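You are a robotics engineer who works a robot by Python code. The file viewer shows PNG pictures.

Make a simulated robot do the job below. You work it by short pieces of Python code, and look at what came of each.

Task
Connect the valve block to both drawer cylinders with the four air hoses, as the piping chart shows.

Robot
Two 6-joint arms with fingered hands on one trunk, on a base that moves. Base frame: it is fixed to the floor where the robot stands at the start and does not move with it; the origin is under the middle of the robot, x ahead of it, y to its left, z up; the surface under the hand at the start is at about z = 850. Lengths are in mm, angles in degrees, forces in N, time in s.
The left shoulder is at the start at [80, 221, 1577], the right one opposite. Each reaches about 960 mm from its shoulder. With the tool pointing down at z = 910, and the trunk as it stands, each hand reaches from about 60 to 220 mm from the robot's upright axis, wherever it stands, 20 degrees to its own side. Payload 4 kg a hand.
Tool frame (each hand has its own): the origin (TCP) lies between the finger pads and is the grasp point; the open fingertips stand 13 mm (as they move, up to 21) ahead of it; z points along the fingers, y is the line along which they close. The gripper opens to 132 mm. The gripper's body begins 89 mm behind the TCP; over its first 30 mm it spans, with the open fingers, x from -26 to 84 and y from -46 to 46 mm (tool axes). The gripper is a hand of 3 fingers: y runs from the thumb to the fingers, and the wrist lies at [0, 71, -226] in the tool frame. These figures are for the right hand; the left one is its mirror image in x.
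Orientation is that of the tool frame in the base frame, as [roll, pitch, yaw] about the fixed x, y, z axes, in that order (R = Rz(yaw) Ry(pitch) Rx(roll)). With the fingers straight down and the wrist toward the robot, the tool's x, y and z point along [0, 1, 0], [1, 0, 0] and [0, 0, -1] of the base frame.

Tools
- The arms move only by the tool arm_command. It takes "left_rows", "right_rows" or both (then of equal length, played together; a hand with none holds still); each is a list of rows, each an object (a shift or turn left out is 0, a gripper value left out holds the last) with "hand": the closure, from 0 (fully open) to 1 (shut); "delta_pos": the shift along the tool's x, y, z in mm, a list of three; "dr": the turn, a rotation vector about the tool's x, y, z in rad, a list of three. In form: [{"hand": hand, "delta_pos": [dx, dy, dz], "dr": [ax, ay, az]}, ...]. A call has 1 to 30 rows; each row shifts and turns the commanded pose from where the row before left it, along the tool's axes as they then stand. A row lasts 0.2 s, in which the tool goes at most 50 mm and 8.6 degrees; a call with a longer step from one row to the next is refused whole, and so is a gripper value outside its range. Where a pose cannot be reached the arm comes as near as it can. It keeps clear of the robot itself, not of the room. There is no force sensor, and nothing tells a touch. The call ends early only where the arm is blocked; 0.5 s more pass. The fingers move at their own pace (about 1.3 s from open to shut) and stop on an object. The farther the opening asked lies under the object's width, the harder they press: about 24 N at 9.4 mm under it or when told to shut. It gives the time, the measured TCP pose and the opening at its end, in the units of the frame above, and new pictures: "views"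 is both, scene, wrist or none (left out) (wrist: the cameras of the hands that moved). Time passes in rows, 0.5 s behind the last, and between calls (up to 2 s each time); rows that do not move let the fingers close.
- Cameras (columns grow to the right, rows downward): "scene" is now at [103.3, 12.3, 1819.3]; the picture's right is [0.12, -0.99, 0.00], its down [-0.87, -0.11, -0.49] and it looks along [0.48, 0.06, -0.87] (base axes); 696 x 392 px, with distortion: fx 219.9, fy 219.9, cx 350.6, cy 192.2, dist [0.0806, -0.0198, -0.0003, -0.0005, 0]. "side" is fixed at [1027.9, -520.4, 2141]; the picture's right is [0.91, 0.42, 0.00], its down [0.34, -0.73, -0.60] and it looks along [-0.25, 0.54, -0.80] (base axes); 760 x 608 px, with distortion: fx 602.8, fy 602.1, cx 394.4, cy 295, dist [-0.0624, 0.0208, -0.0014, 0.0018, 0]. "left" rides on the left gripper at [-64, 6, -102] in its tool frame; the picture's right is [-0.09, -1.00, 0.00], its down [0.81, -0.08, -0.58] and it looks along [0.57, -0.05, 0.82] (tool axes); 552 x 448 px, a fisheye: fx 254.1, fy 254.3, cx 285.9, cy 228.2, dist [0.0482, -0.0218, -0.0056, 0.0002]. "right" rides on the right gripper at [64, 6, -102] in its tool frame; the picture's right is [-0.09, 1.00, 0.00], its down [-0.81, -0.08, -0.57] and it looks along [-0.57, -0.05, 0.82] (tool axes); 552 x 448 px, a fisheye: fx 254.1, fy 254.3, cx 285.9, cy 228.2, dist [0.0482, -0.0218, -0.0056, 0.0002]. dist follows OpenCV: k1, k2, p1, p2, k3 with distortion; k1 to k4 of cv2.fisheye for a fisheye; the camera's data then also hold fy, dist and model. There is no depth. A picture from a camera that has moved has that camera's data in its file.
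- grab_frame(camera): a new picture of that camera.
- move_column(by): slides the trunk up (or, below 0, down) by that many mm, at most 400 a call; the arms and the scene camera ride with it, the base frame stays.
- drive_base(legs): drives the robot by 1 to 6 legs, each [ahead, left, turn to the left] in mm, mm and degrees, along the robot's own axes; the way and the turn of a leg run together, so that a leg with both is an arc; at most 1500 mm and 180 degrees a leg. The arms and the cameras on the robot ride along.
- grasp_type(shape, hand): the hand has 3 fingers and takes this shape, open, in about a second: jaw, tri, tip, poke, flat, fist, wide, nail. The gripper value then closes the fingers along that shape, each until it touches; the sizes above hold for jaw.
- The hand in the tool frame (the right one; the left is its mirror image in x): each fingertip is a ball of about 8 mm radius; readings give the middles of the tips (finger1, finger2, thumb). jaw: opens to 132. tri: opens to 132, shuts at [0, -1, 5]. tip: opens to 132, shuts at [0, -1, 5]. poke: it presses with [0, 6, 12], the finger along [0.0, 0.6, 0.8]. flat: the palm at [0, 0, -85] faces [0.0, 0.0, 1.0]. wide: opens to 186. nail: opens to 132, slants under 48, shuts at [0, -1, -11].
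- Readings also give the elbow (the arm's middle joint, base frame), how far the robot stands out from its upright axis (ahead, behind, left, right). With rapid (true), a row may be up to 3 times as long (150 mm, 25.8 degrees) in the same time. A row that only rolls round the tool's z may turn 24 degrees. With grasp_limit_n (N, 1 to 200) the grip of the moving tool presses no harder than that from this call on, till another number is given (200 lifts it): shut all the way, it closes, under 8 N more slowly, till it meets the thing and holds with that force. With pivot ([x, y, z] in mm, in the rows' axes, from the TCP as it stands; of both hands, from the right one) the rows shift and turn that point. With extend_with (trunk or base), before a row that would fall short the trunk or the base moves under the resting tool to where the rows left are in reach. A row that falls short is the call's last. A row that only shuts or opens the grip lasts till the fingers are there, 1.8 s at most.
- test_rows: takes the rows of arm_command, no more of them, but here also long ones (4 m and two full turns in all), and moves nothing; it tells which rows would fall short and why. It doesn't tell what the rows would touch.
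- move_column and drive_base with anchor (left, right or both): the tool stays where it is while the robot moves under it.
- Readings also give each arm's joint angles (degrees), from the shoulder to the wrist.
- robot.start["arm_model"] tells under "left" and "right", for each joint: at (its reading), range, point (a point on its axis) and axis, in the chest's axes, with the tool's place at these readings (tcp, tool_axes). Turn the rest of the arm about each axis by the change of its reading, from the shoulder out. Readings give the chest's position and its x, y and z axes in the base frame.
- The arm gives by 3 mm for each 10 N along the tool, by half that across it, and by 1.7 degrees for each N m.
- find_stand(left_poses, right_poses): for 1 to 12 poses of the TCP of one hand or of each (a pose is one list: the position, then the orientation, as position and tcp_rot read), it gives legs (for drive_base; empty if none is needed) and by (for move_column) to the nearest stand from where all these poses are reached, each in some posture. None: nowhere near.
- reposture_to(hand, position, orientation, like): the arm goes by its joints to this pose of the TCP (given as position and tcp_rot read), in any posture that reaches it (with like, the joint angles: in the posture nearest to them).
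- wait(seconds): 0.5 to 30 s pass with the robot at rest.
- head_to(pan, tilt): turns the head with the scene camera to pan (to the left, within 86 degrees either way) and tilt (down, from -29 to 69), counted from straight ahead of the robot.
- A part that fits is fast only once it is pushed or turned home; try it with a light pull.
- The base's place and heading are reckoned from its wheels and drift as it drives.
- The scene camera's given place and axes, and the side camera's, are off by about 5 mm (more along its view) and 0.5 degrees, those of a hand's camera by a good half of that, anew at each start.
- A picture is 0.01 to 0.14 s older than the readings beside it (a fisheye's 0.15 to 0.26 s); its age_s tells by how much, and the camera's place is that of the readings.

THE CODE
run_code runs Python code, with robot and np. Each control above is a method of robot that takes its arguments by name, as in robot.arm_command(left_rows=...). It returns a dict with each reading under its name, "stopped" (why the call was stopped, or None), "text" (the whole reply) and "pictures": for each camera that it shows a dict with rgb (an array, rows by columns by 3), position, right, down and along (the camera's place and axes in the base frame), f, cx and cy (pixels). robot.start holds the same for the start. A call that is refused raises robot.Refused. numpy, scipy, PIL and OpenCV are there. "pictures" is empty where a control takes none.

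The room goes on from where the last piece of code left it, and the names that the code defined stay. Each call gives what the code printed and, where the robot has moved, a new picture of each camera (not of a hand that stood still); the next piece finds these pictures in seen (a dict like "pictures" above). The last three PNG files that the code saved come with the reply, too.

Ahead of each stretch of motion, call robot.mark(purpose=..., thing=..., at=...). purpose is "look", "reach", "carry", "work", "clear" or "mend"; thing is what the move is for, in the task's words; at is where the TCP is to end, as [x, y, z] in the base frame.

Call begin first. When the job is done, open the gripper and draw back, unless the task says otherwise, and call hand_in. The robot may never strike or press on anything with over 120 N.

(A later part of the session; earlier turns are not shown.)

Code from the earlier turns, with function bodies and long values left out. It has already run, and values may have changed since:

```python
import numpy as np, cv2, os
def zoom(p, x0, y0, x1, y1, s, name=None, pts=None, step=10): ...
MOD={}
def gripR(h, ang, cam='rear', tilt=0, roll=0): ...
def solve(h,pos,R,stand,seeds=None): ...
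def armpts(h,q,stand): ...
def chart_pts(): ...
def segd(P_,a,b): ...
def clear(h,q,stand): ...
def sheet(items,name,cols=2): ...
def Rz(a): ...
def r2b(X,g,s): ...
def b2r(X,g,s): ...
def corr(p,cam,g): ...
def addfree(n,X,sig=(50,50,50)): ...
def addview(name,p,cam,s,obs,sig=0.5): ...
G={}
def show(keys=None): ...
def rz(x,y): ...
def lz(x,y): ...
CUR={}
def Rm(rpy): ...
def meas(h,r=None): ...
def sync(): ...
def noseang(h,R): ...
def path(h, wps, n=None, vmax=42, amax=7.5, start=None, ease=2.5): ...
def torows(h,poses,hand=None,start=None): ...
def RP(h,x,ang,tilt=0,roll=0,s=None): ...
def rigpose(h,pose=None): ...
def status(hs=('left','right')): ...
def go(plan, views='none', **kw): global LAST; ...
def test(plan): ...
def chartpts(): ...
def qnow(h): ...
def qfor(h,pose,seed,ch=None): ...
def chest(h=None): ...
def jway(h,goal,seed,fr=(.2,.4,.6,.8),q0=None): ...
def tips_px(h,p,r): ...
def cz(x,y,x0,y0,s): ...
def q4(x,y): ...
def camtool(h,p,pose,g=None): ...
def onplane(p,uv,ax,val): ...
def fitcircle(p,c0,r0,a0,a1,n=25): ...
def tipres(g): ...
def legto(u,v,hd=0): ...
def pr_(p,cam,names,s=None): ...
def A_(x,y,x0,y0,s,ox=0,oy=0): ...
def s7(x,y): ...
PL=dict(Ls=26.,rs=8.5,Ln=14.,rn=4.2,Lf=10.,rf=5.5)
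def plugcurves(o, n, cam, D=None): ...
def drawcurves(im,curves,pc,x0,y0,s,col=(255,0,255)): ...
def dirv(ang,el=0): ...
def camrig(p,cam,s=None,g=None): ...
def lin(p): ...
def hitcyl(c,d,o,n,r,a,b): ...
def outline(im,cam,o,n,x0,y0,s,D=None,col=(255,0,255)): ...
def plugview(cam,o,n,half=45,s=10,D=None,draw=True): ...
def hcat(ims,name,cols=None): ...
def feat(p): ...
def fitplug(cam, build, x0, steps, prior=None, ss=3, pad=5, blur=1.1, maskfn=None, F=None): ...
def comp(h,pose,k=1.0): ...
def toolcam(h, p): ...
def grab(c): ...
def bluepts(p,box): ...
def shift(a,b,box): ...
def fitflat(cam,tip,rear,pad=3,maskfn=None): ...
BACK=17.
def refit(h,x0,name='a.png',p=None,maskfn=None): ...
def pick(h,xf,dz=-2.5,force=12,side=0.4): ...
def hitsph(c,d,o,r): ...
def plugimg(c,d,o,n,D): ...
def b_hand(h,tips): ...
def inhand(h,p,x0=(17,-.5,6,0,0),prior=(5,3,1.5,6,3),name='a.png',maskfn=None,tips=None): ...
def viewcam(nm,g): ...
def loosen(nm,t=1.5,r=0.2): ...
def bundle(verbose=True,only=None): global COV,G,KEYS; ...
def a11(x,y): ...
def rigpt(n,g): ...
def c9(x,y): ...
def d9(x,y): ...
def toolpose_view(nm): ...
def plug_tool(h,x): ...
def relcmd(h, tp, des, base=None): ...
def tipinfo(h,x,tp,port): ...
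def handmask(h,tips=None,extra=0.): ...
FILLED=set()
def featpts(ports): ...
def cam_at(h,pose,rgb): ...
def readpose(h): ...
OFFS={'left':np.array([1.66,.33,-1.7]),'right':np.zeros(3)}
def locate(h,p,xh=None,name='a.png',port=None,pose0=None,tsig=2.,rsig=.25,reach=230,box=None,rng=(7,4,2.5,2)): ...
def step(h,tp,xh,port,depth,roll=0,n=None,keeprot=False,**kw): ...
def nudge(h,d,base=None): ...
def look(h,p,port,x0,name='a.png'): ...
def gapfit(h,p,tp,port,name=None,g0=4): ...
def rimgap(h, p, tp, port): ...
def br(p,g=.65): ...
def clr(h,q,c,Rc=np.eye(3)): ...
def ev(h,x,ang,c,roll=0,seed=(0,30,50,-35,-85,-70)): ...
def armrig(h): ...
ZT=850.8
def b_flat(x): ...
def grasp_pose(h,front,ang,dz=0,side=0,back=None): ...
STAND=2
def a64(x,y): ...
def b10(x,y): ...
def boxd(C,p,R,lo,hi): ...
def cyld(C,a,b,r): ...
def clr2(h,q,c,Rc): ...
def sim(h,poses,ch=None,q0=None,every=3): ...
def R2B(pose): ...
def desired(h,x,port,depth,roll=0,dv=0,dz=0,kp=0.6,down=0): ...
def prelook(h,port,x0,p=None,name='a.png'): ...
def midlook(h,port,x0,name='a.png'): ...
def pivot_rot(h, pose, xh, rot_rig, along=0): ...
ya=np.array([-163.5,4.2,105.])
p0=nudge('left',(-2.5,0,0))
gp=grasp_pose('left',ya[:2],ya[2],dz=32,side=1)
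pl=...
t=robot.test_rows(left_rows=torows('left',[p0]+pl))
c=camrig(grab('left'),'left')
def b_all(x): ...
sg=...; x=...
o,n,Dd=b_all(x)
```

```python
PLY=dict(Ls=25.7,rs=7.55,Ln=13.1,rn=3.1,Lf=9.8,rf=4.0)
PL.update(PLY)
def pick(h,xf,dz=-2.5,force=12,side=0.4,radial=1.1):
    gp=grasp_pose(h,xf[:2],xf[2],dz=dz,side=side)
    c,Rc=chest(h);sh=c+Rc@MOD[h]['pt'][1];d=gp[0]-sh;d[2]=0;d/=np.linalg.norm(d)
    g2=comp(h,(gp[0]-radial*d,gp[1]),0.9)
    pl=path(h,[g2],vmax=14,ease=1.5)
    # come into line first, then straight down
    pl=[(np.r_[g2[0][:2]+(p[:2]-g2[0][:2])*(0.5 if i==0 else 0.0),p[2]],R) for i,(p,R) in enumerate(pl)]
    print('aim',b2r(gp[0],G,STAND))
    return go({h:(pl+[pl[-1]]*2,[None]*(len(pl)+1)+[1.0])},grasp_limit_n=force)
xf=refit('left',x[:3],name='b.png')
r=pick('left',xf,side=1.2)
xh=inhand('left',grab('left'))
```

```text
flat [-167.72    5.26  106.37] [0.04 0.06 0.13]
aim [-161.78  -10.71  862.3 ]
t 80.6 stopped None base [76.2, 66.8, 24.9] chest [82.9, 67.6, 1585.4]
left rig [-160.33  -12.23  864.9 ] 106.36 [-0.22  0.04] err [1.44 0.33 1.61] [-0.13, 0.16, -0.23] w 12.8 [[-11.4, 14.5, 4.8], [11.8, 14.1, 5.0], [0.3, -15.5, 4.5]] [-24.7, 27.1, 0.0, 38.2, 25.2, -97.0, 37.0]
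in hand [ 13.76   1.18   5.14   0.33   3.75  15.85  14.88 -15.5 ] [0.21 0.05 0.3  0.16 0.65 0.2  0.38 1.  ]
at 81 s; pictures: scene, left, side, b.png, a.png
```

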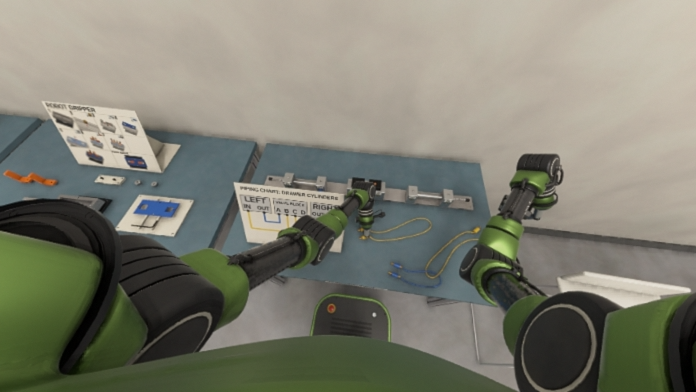

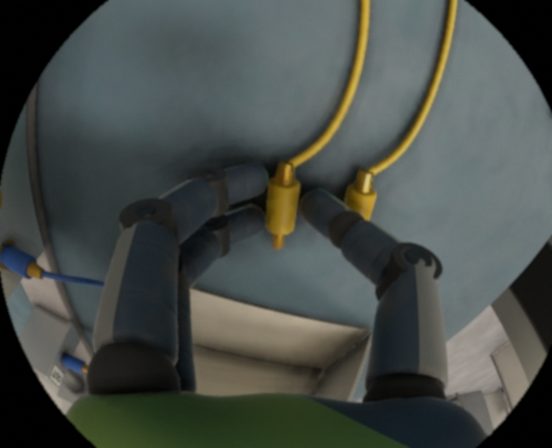

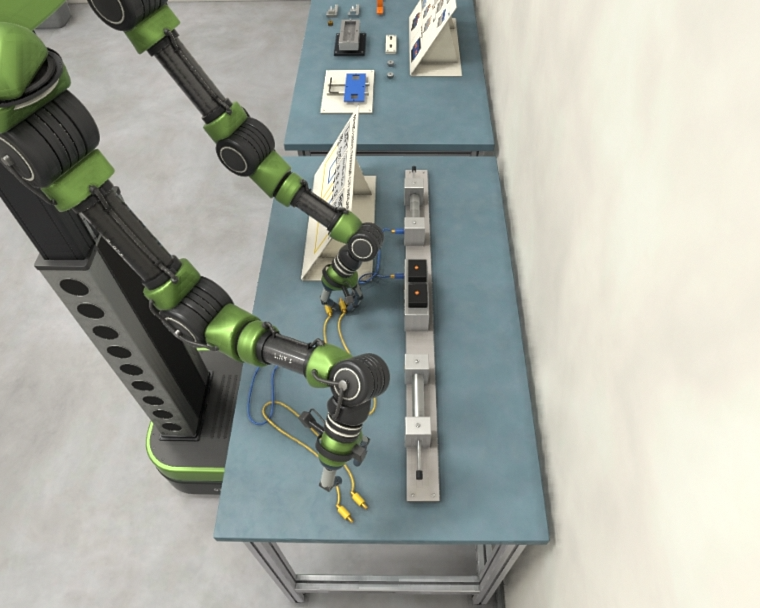

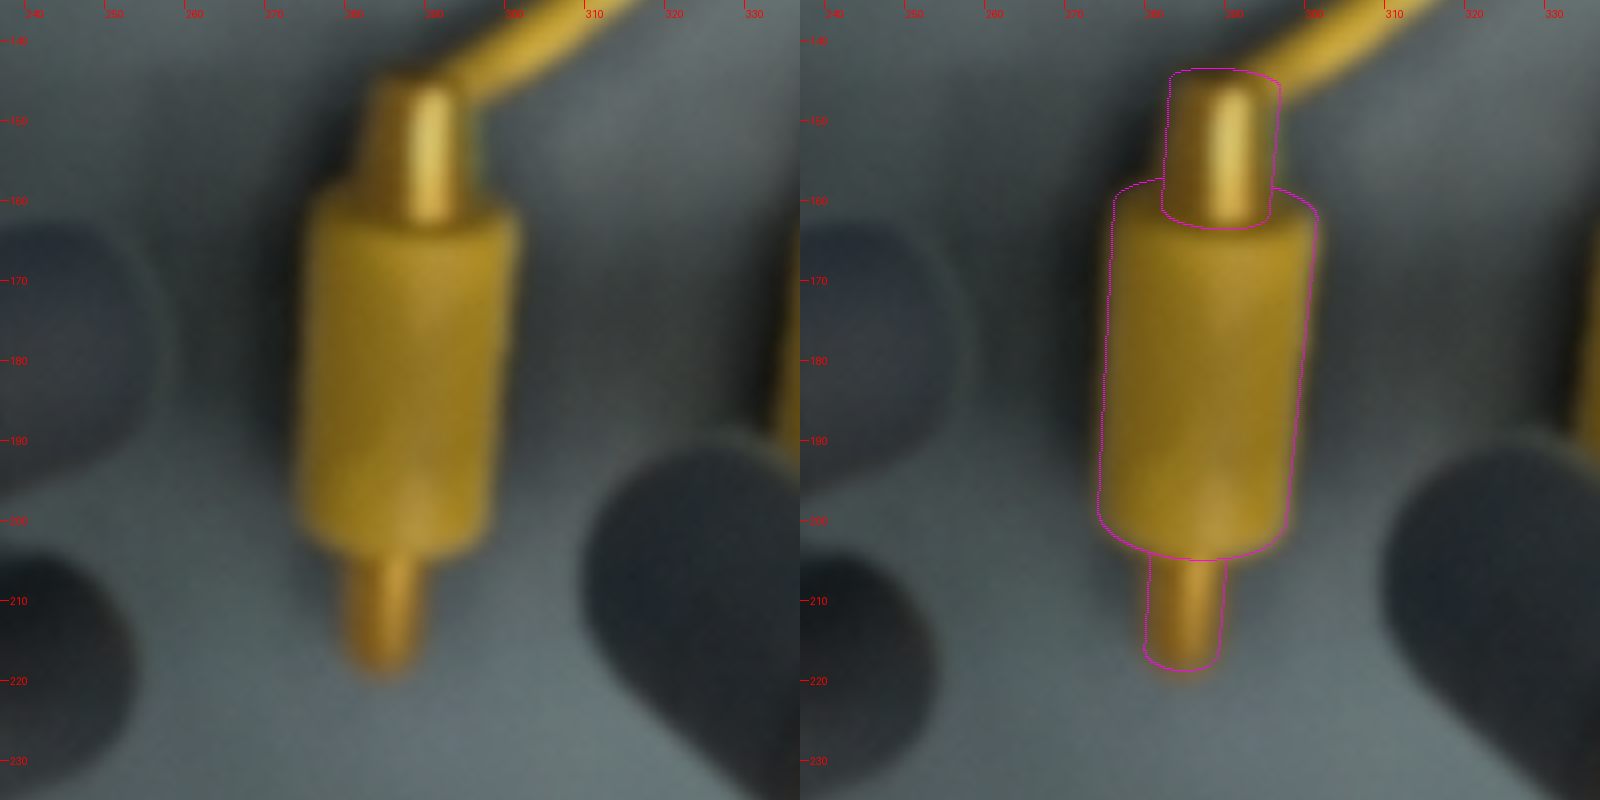

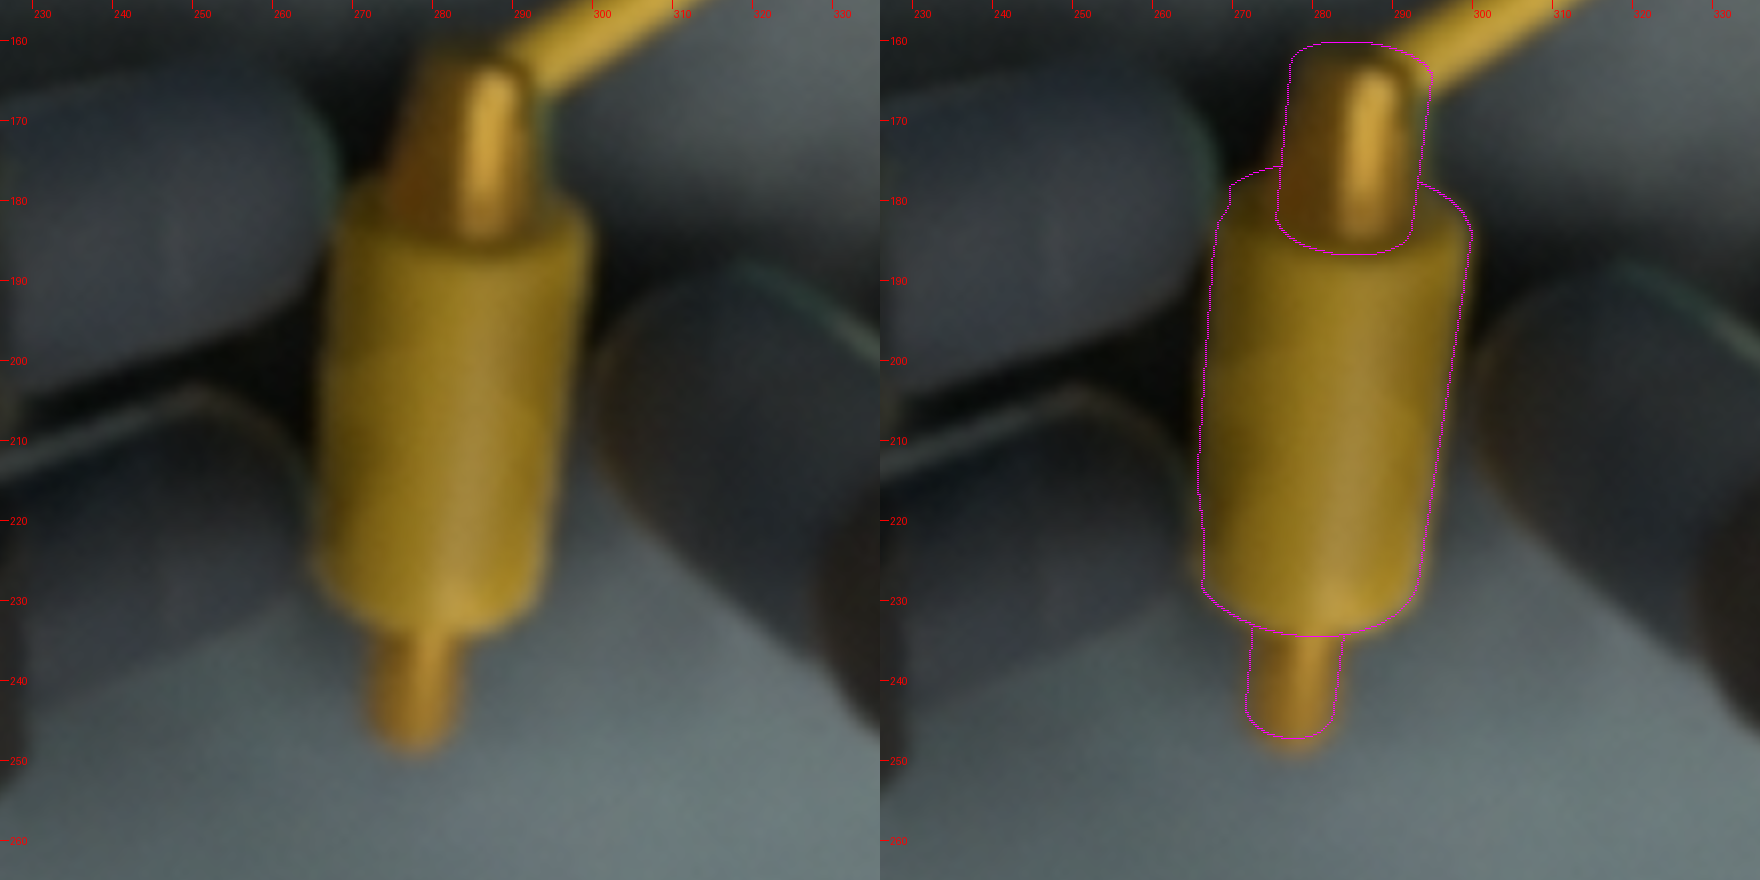

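```python
import inspect,types
names=[n for n,v in list(globals().items()) if isinstance(v,types.FunctionType)]
print(names)
status()
print('xf',xf,'BACK',BACK,'OFFS',OFFS,'PL',PL,'FILLED',FILLED)
print(G)
```

```text
s', 'chart_pts', 'segd', 'clear', 'sheet', 'rigpt', 'Rz', 'r2b', 'b2r', 'corr', 'addfree', 'addview', 'bundle', 'show', 'rz', 'lz', 'Rm', 'meas', 'sync', 'noseang', 'path', 'torows', 'RP', 'rigpose', 'status', 'go', 'test', 'chartpts', 'sim', 'chest', 'qnow', 'qfor', 'jway', 'tips_px', 'cz', 'q4', 'camtool', 'onplane', 'fitcircle', 'tipres', 'legto', 'pr_', 'A_', 's7', 'plugcurves', 'drawcurves', 'dirv', 'camrig', 'grasp_pose', 'lin', 'hitcyl', 'plugimg', 'outline', 'plugview', 'hcat', 'feat', 'fitplug', 'b_all', 'comp', 'toolcam', 'b_hand', 'inhand', 'grab', 'bluepts', 'shift', 'b_flat', 'fitflat', 'refit', 'pick', 'hitsph', 'viewcam', 'loosen', 'a11', '_rigpt0', 'c9', 'd9', 'toolpose_view', 'plug_tool', 'desired', 'relcmd', 'tipinfo', 'handmask', 'featpts', 'cam_at', 'readpose', 'locate', 'step', 'nudge', 'look', 'gapfit', 'rimgap', 'br', 'clr', 'ev', 'armrig', 'a64', 'b10', 'boxd', 'cyld', 'clr2', 'R2B', 'prelook', 'midlook', 'pivot_rot']
t 80.6 stopped None base [76.2, 66.8, 24.9] chest [82.9, 67.6, 1585.4]
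left rig [-160.33  -12.23  864.9 ] 106.36 [-0.22  0.04] err [1.44 0.33 1.61] [-0.13, 0.16, -0.23] w 12.8 [[-11.4, 14.5, 4.8], [11.8, 14.1, 5.0], [0.3, -15.5, 4.5]] [-24.7, 27.1, 0.0, 38.2, 25.2, -97.0, 37.0]
right rig [-110.94 -532.39 1079.1 ] -30.24 [-0. -0.] err [-0.5 -0.4  1.7] [-0.01, -0.1, 0.0] w 31.4 [[12.1, 23.7, 4.3], [-12.5, 24.1, 5.4], [0.7, -24.6, 4.6]] [27.7, 24.5, 0.0, 79.5, -41.1, -102.3, -97.3]
xf [-167.72    5.26  106.37] BACK 17.0 OFFS {'left': array([0., 0., 0.]), 'right': array([0., 0., 0.])} PL {'Ls': 25.7, 'rs': 7.55, 'Ln': 13.1, 'rn': 3.1, 'Lf': 9.8, 'rf': 4.0} FILLED {'A', 'Lo.port'}
{'zt': np.float64(852.8895425312741), 'hp': np.float64(11.040994927325682), 'hb': np.float64(83.15994717568685), 'hv': np.float64(83.48187230146421), 'd': np.float64(55.73488135426632), 'w': np.float64(41.3776078947751), 'pw0': np.float64(3.3649024255656963), 'pw1': np.float64(73.60338893222948), 'pl': np.float64(519.9162206441242), 'Ro': np.float64(-220.00565609174214), 'Ri': np.float64(-380.008034061826), 'Lo': np.float64(219.98468048834525), 'Li': np.float64(379.9958650488376), 'vw': np.float64(89.15417581631178), 'ph': np.float64(48.869195521244144), 'ps': np.float64(40.003069811432354), 'tf': np.float64(-398.4169174979842), 'tb': np.float64(298.0314230122133), 'tr': np.float64(-598.3183428096398), 'tl': np.float64(594.1403596695201), 'x0': np.float64(651.2001980884176), 'y0': np.float64(335.3317997096662), 'a0': np.float64(24.849745952125172), 'scene_t0': np.float64(-2.3827986899759677), 'scene_r0': np.float64(0.5515729506473575), 'scene_t1': np.float64(-2.170068371272487), 'scene_r1': np.float64(0.15248434573409284), 'scene_t2': np.float64(-4.571377831082811), 'scene_r2': np.float64(-0.17319767278840587), 'side_t0': np.float64(4.879855621494233), 'side_r0': np.float64(-0.04851306600475811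), 'side_t1': np.float64(-2.1500457927565355), 'side_r1': np.float64(-0.36156090617665665), 'side_t2': np.float64(2.821499742377334), 'side_r2': np.float64(-0.11049842287004914), 'left_t0': np.float64(2.3096628502432415), 'left_r0': np.float64(0.05407083897832244), 'left_t1': np.float64(5.958890314246889), 'left_r1': np.float64(-0.01936411344685367), 'left_t2': np.float64(-1.0914529494766452), 'left_r2': np.float64(-0.18435879127265067), 'right_t0': np.float64(4.332564886974528), 'right_r0': np.float64(0.10622316803152172), 'right_t1': np.float64(-1.0565820507879815), 'right_r1': np.float64(-0.03699616229173271), 'right_t2': np.float64(-6.759595196100524), 'right_r2': np.float64(-0.09035378392775453), 'orL_u': np.float64(29.916004288687045), 'orL_v': np.float64(40.146507205075125), 'orL_z': np.float64(961.343828706866), 'orR_u': np.float64(29.568429852077987), 'orR_v': np.float64(-39.85230654041144), 'orR_z': np.float64(961.289332731275), 'y2a_u': np.float64(-98.59546598027498), 'y2a_v': np.float64(-517.5474517205733), 'y2a_z': np.float64(860.9827957353739), 'y2b_u': np.float64(-128.01245227964188), 'y2b_v': np.float64(-545.8003309531264), 'y2b_z': np.float64(860.6858425369863), 'b2a_u': np.float64(-303.1920735499297), 'b2a_v': np.float64(-162.93947743149738), 'b2a_z': np.float64(860.5384563047554), 'b2b_u': np.float64(-342.5609830240766), 'b2b_v': np.float64(-154.43192911951803), 'b2b_z': np.float64(860.3564337990757), 'b1a_u': np.float64(252.9569266137126), 'b1a_v': np.float64(-65.87322715659677), 'b1a_z': np.float64(861.2202119020847), 'b1b_u': np.float64(213.35328197612745), 'b1b_v': np.float64(-62.13978406793367), 'b1b_z': np.float64(861.078199515756), 'y1a_u': np.float64(-159.5548831050032), 'y1a_v': np.float64(-7.093490641539815), 'y1a_z': np.float64(860.7947173150338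), 'ctr_u': np.float64(-127.76255245539352), 'ctr_v': np.float64(81.1295627027541), 'ctr_z': np.float64(1111.2667883101324), 'ctl_u': np.float64(-139.11741812144103), 'ctl_v': np.float64(505.2274950986176), 'ctl_z': np.float64(1090.8205263371271), 'cbl_u': np.float64(-87.90259861032268), 'cbl_v': np.float64(501.55853432062895), 'cbl_z': np.float64(851.5830239883036), 'cbr_u': np.float64(-87.92424719594241), 'cbr_v': np.float64(81.21953573381535), 'cbr_z': np.float64(853.5937290261663), 'dtip': np.float64(-0.6356112452786716), 'x1': np.float64(642.6733607250483), 'y1': np.float64(338.72901789719043), 'a1': np.float64(25.33802143122938), 'y1b_u': np.float64(-196.37011346042928), 'y1b_v': np.float64(-17.801050820426195), 'y1b_z': np.float64(860.7511265077839), 'right0:t0': np.float64(-0.5244056221162663), 'right0:r0': np.float64(0.029240300569144628), 'right0:t1': np.float64(-0.3574294119082685), 'right0:r1': np.float64(-0.021109048531826005), 'right0:t2': np.float64(0.3896145206532969), 'right0:r2': np.float64(0.02157972906709377), 'left0:t0': np.float64(1.1929227897122405), 'left0:r0': np.float64(-0.015051011275369761), 'left0:t1': np.float64(0.03700510560212299), 'left0:r1': np.float64(-0.10494943993235126), 'left0:t2': np.float64(0.20594848461329152), 'left0:r2': np.float64(-0.029359329817398888), 'left1:t0': np.float64(0.3788967166403626), 'left1:r0': np.float64(-0.0032286715577349244), 'left1:t1': np.float64(0.31761709360595153), 'left1:r1': np.float64(0.04791294738956776), 'left1:t2': np.float64(0.24997100717959966), 'left1:r2': np.float64(0.04725593309418102), 'left2:t0': np.float64(-1.9069341889233211), 'left2:r0': np.float64(-0.07557690277139684), 'left2:t1': np.float64(0.7311704819759569), 'left2:r1': np.float64(0.04898499107930182), 'left2:t2': np.float64(-0.19954242907378847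), 'left2:r2': np.float64(0.06242907912694306), 'right2:t0': np.float64(-0.8525466935462859), 'right2:r0': np.float64(-0.035503284948366486), 'right2:t1': np.float64(-0.317249800420902), 'right2:r1': np.float64(0.08974718564153605), 'right2:t2': np.float64(-0.02455924933273828), 'right2:r2': np.float64(0.011248634300541707), 'left6:t0': np.float64(1.7933476531112107), 'left6:r0': np.float64(-0.08404969952802796), 'left6:t1': np.float64(-1.7117011940062627), 'left6:r1': np.float64(0.06318594306036489), 'left6:t2': np.float64(-1.1907347846602399), 'left6:r2': np.float64(-0.01571204230816218), 'dv': np.float64(59.277967216906525), 'lw': np.float64(15.265823241475385), 'lz0': np.float64(15.490238749042229), 'lz1': np.float64(31.941183650260747), 'cw': np.float64(15.722113699516983), 'cz0': np.float64(15.59407484883378), 'cz1': np.float64(32.29647741049345), 'x2': np.float64(646.2517907219487), 'y2': np.float64(337.1847744175728), 'a2': np.float64(25.140607368909624), 'left8:t0': np.float64(-0.5495943892331472), 'left8:r0': np.float64(-0.0064563615899259), 'left8:t1': np.float64(-0.9826329021980205), 'left8:r1': np.float64(0.08628456463460361), 'left8:t2': np.float64(-0.4162295525301907), 'left8:r2': np.float64(-0.09421271964700295), 'right8:t0': np.float64(0.5286846723007216), 'right8:r0': np.float64(-0.05073228576739789), 'right8:t1': np.float64(0.9925427214815474), 'right8:r1': np.float64(-0.07907286079700704), 'right8:t2': np.float64(0.4788831917349096), 'right8:r2': np.float64(-0.016844239171592938)}
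at 81 s; pictures: none, as the robot has not moved
```

```python
ps=grab('side');pc=grab('scene');pl_=grab('left')
zoom(ps,60,60,700,560,2.4,step=50).save('a.png')
zoom(pc,120,0,600,300,3.2,step=50).save('b.png')
xh=inhand('left',pl_,name='c.png')
```

```text
in hand [ 13.79   1.17   5.25   0.32   3.85  15.87  15.03 -15.5 ] [0.21 0.05 0.3  0.16 0.63 0.2  0.36 1.  ]
at 81 s; pictures: a.png, b.png, c.png
```

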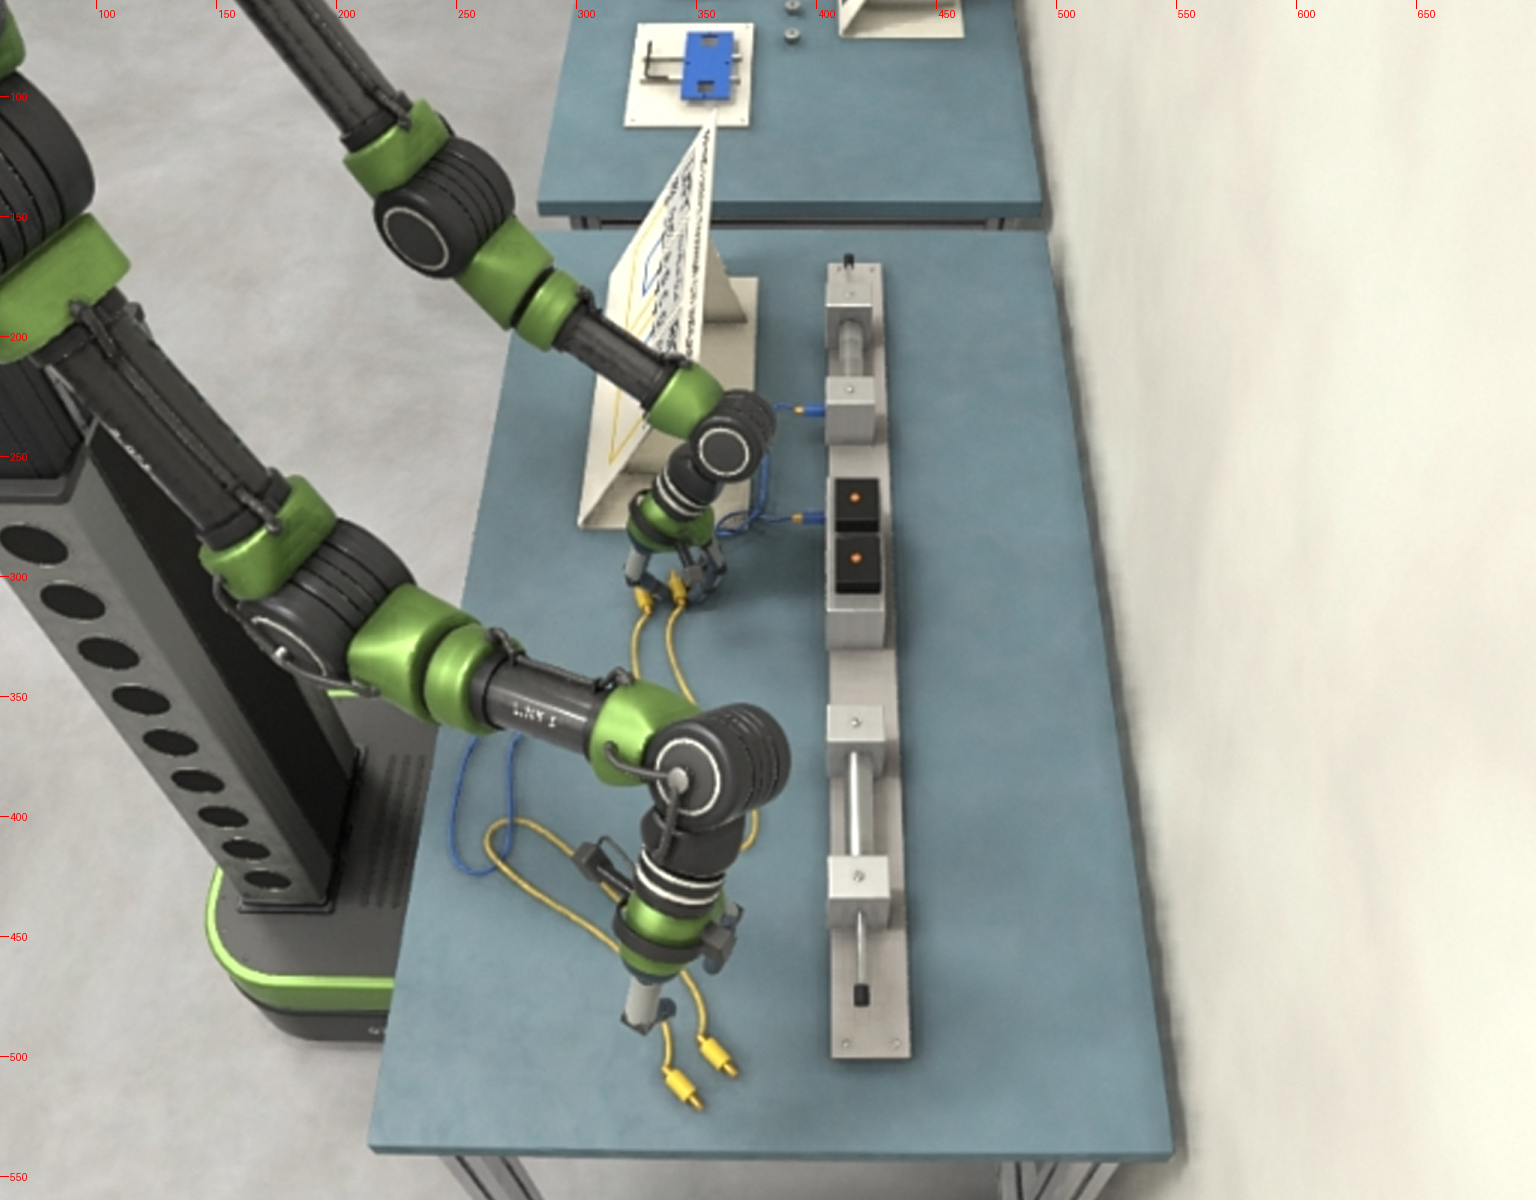

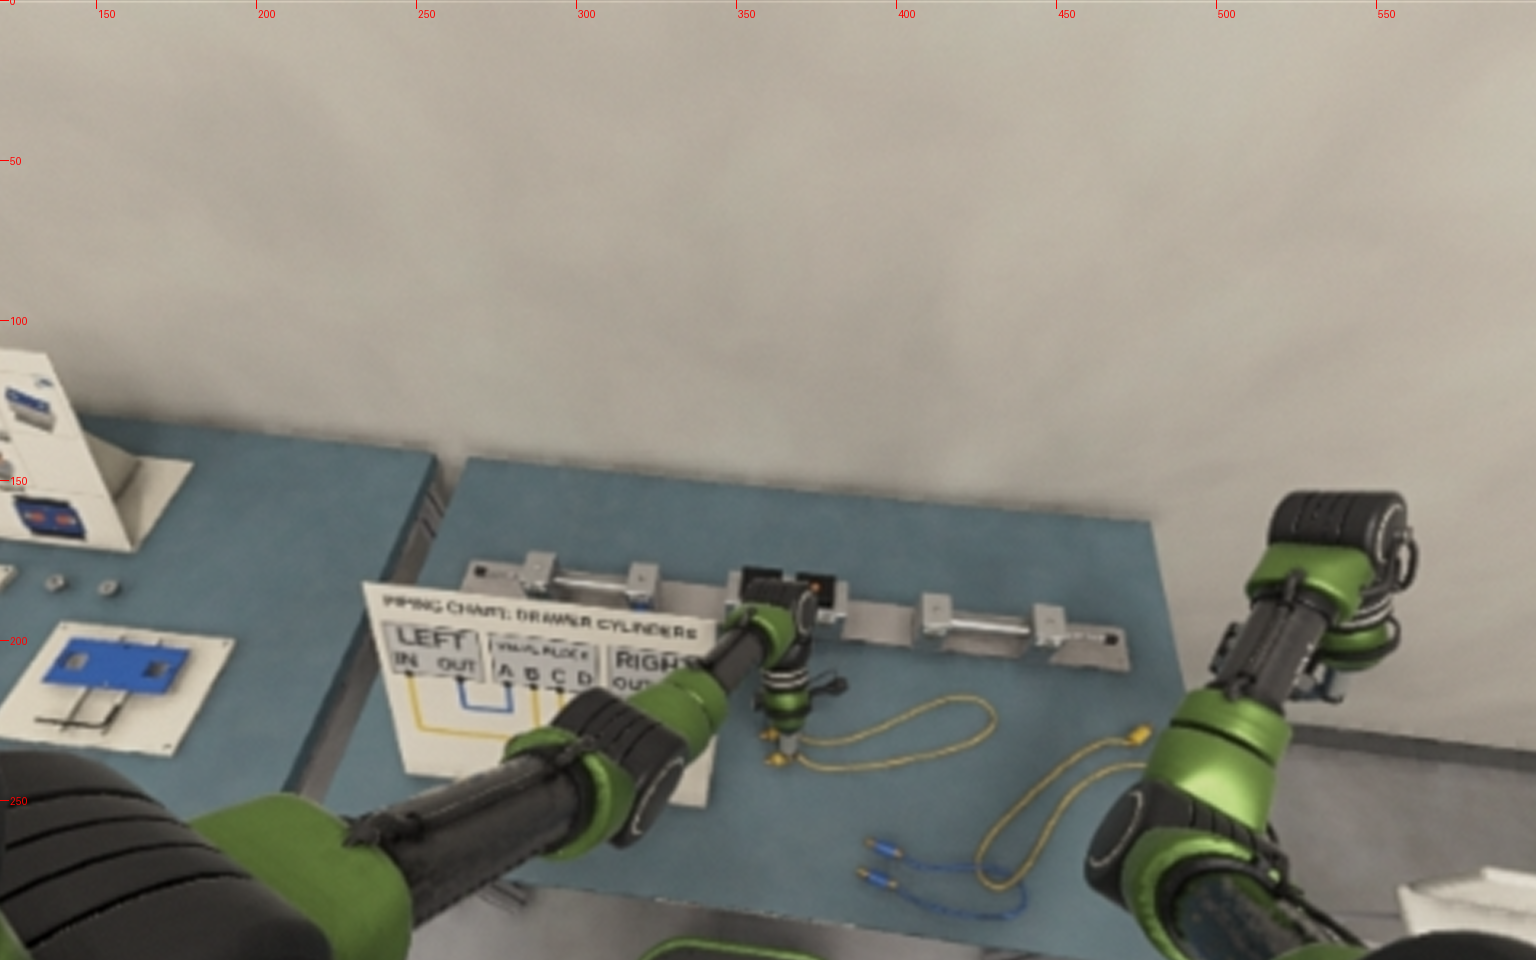

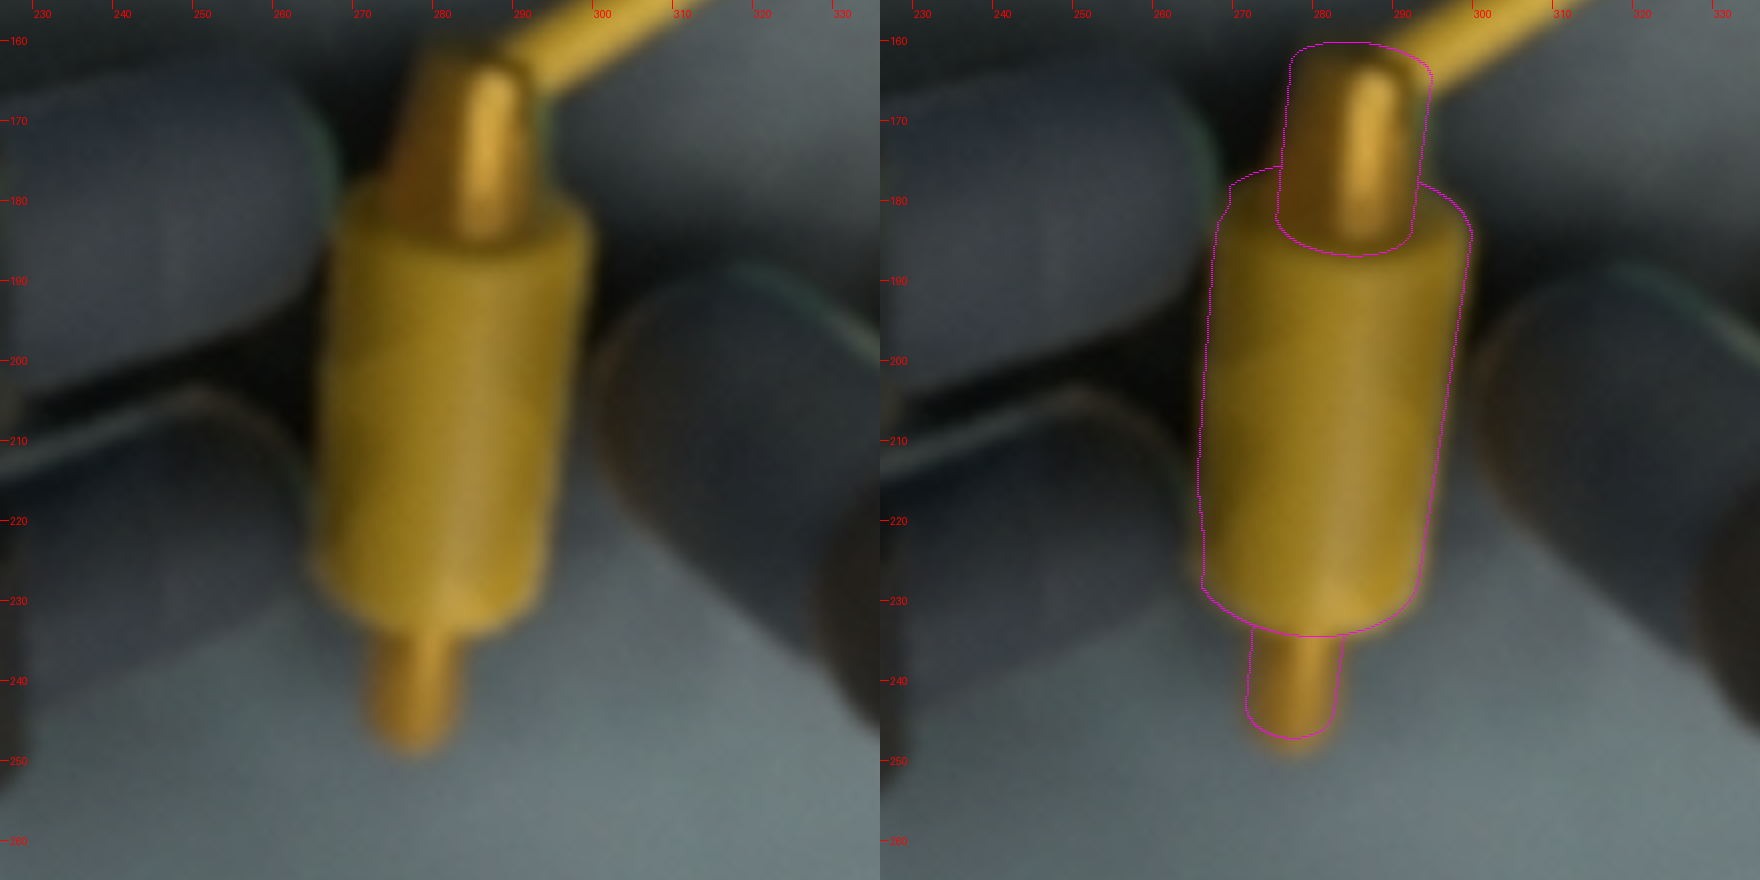

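```python
robot.mark(purpose='reach',thing='yellow air hose plug (for LEFT IN)',at=[float(x) for x in CUR['left'][0]])
n_=dirv(xf[2]);c0=CUR['left'];a1=nudge('left',(*(-2.8*n_[:2]),1.5));a2=nudge('left',(*(-2.8*n_[:2]),0))
go({'left':([c0,a1,a2,a2,a2],[0.85,None,None,None,1.0])},grasp_limit_n=12)
xh=inhand('left',grab('left'),name='a.png')
```

```text
t 82.6 stopped None base [76.2, 66.8, 24.9] chest [83.1, 67.9, 1585.4]
left rig [-159.29  -13.05  866.5 ] 106.36 [-0.12  0.07] err [0.89 2.13 3.21] [-0.06, 0.08, -0.23] w 8.0 [[-11.7, 11.7, 5.5], [12.3, 13.3, 5.8], [0.3, -15.2, 5.9]] [-25.0, 27.5, 0.0, 37.6, 25.3, -96.7, 37.1]
in hand [ 17.47  -1.04   6.75  -5.88   2.24  13.87  13.84 -15.38] [0.18 0.06 0.25 0.17 0.58 0.12 0.28 0.39]
at 83 s; pictures: scene, left, side, a.png
```

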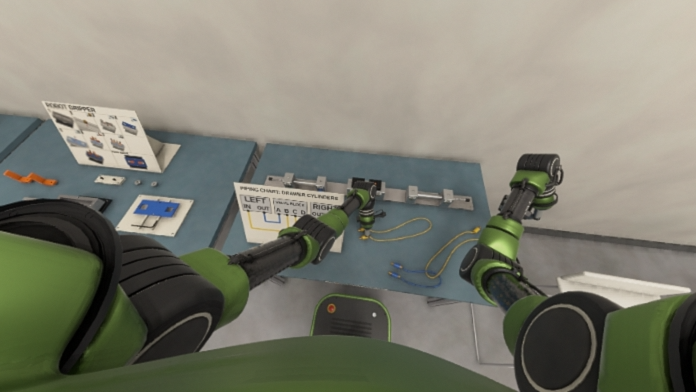

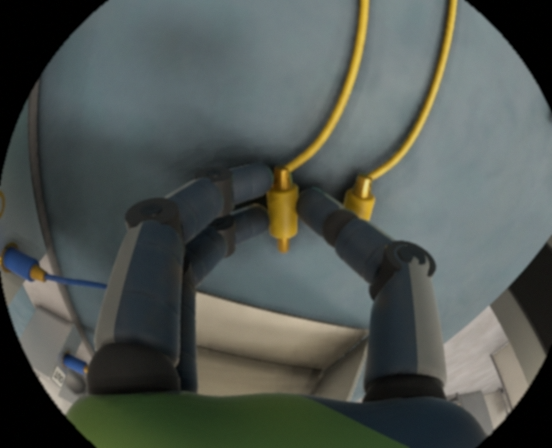

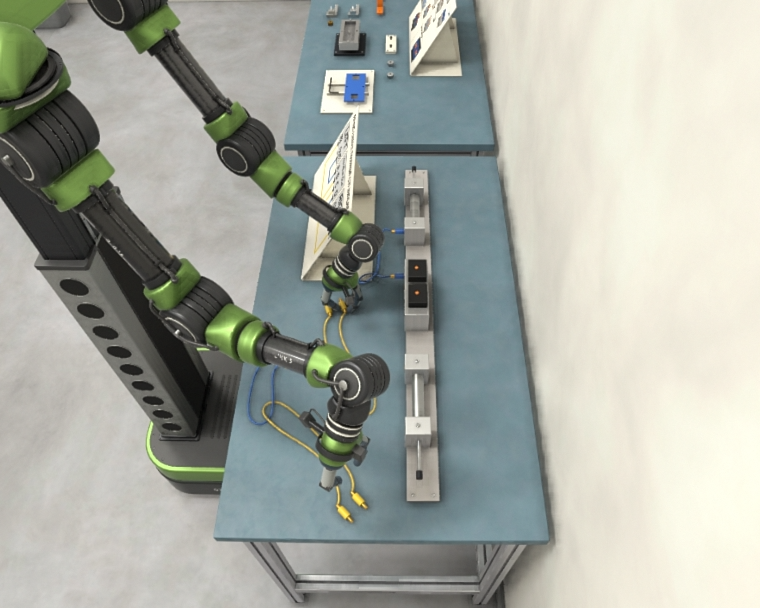

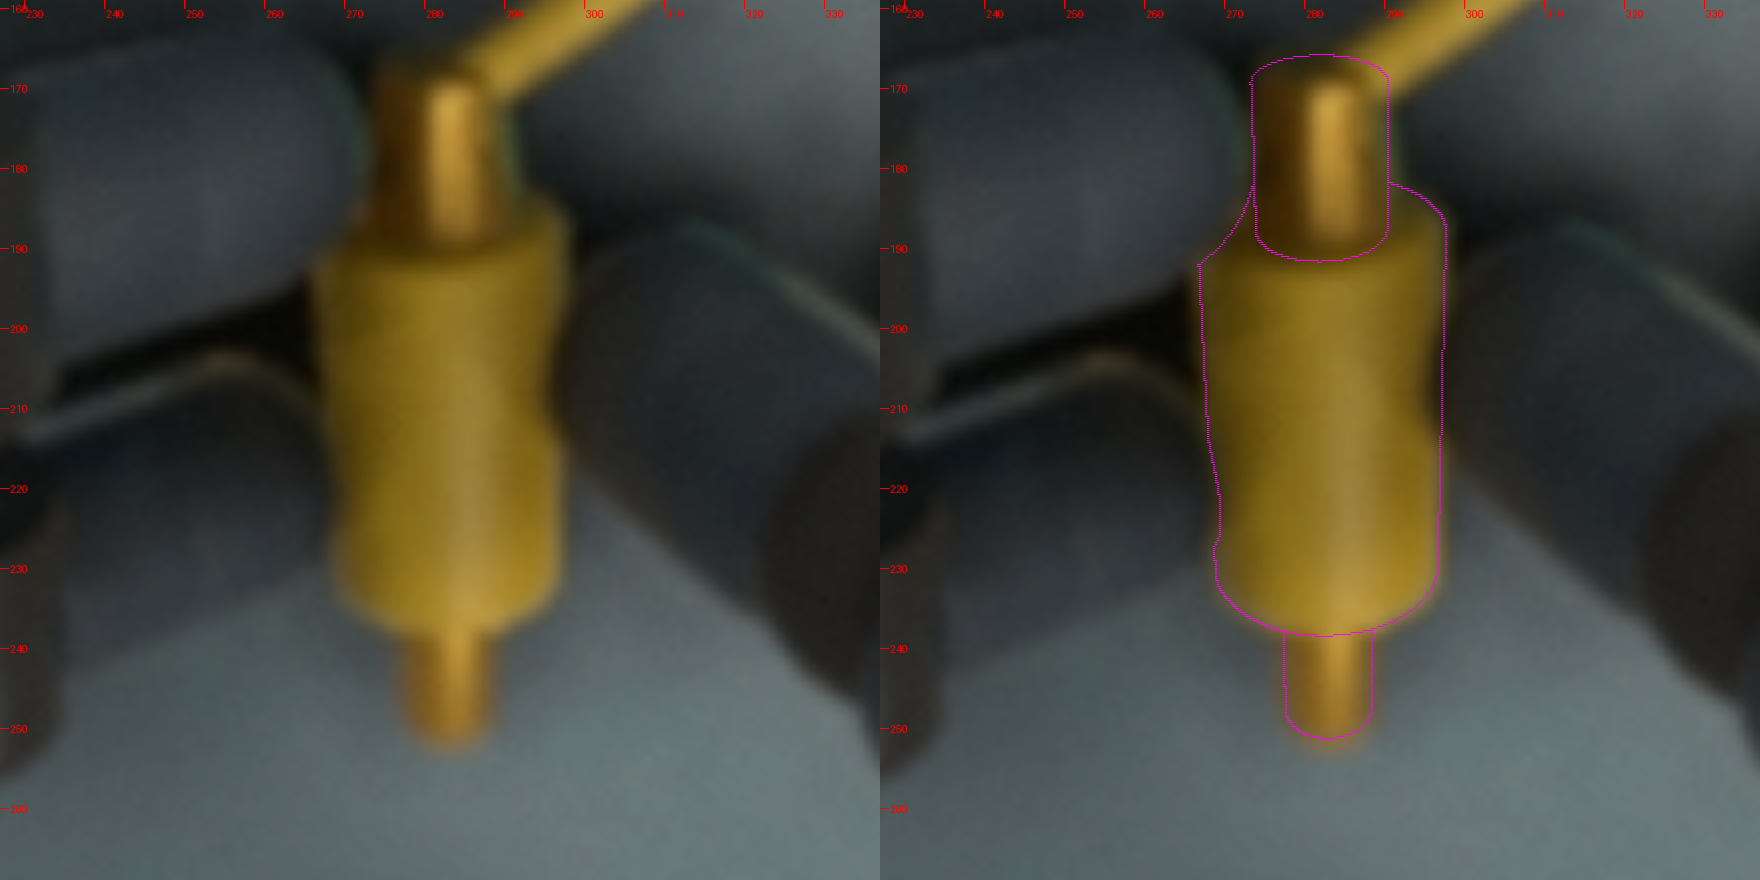

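```python
h='left'
xh_=np.array(xh);xh_[2]=5.8;xh_[4]=0.5
goal=R2B(desired(h,xh_,'Li.port',-7,roll=-15,dz=1,down=4))
print(rigpose(h,goal))
wps=[RP(h,(-157,-16,895),104,0,-1),RP(h,(-120,-28,938),62,0,-7),RP(h,(-42,20,985),12,-2,-9),RP(h,(-22,120,980),2,-4,-10),RP(h,(-23,250,977),-2,-4,-12),RP(h,(-37,360,954),-5,-4,-15),goal]
pl=path(h,wps,vmax=36,amax=7.5)
print(len(pl));q=sim(h,pl,every=1)
```

```text
(array([-37.16, 382.22, 910.24]), np.float64(-5.6), array([ -3.56, -14.84]))
27
0 [-160.  -15.  874.] [-25.  26.  41.  25. -99.  38.] err 0.0 chart green 19
1 [-157.  -16.  896.] [ -26.   24.   49.   24. -104.   38.] err 0.0 chart green 28
2 [-151.  -18.  908.] [ -27.   24.   51.   21. -107.   33.] err 0.0 chart green 40
3 [-145.  -20.  917.] [ -27.   25.   52.   17. -110.   27.] err 0.0 chart green 50
4 [-139.  -22.  923.] [ -28.   26.   52.   13. -111.   21.] err 0.0 chart green 59
5 [-132.  -25.  928.] [ -29.   26.   52.    9. -112.   14.] err 0.0 chart hand 60
6 [-125.  -27.  933.] [ -29.   27.   52.    4. -112.    7.] err 0.0 chart hand 55
7 [-118.  -28.  940.] [ -30.   27.   53.    0. -113.   -0.] err 0.0 chart hand 49
8 [-109.  -28.  948.] [ -30.   28.   52.   -4. -113.   -8.] err 0.0 chart hand 41
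9 [-97. -26. 957.] [ -29.   30.   52.   -8. -113.  -17.] err 0.0 chart hand 34
10 [-84. -21. 966.] [ -29.   31.   52.  -12. -112.  -25.] err 0.0 chart hand 34
11 [-71. -13. 974.] [ -28.   32.   52.  -16. -111.  -34.] err 0.0 chart hand 34
12 [-58.  -3. 980.] [ -26.   32.   52.  -19. -109.  -43.] err 0.0 chart hand 28
13 [-48.  10. 984.] [ -25.   32.   52.  -23. -106.  -51.] err 0.0 chart hand 35
14 [-38.  31. 985.] [ -23.   32.   53.  -25. -103.  -60.] err 0.0 chart cam 37
15 [-30.  66. 983.] [ -19.   31.   55.  -26. -101.  -67.] err 0.0 chart cam 18
16 [-25. 100. 981.] [-15.  30.  56. -27. -98. -73.] err 0.0 chart cam 26
17 [-21. 135. 980.] [-12.  29.  57. -28. -96. -79.] err 0.0 chart cam 31
18 [-19. 170. 979.] [ -8.  28.  59. -28. -94. -84.] err 0.0 chart cam 33
19 [-20. 204. 978.] [ -4.  27.  60. -28. -92. -88.] err 0.0 chart cam 32
20 [-22. 239. 977.] [ -0.  26.  61. -28. -90. -93.] err 0.0 chart cam 30
21 [-25. 274. 975.] [  4.  26.  61. -27. -88. -97.] err 0.0 chart cam 28
22 [-30. 308. 970.] [   8.   26.   61.  -27.  -85. -101.] err 0.0 chart cam 26
23 [-35. 342. 962.] [  12.   26.   58.  -26.  -81. -105.] err 0.0 chart cam 27
24 [-37. 370. 943.] [  15.   28.   53.  -25.  -75. -107.] err 0.0 chart cam 35
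25 [-37. 379. 920.] [  16.   30.   46.  -25.  -70. -105.] err 0.0 chart cam 27
26 [-37. 382. 910.] [  17.   31.   42.  -26.  -67. -104.] err 0.0 chart cam 24
at 83 s; pictures: none, as the robot has not moved
```

```python
robot.mark(purpose='carry',thing='yellow air hose plug to LEFT IN',at=[float(x) for x in goal[0]])
go({h:(pl,)},grasp_limit_n=12)
xh,tp=prelook(h,'Li.port',xh_)
```

```text
t 88.6 stopped None base [76.2, 66.8, 24.9] chest [84.0, 69.9, 1584.5]
left rig [-37.72 383.91 909.1 ] -5.64 [ -3.21 -14.87] err [-1.23  1.3  -1.14] [0.13, -0.35, -0.04] w 8.3 [[-12.3, 10.7, 4.9], [12.2, 11.6, 5.1], [0.1, -13.1, 4.6]] [16.9, 29.7, 0.0, 44.1, -25.4, -67.5, -104.3]
in hand [ 17.63  -0.94   6.05  -6.51  -0.07  12.06  12.32 -11.37] [0.09 0.04 0.12 0.13 0.27 0.08 0.13 0.11]
locate: n 54 med err 0.13 shift [ 2.32 -0.87  0.4   0.16 -0.    0.25  0.02] sig [0.53 0.15 0.63] {'Lo.port': 17, 'Li.port': 37}
tool [-35.4  383.04 909.5 ] read [-37.72 383.91 909.1 ]
tip - port [-5.04  0.95  0.32] plug yaw 0.9 up -3.4 front finger u -16.8
at 89 s; pictures: scene, left, side, a.png
```

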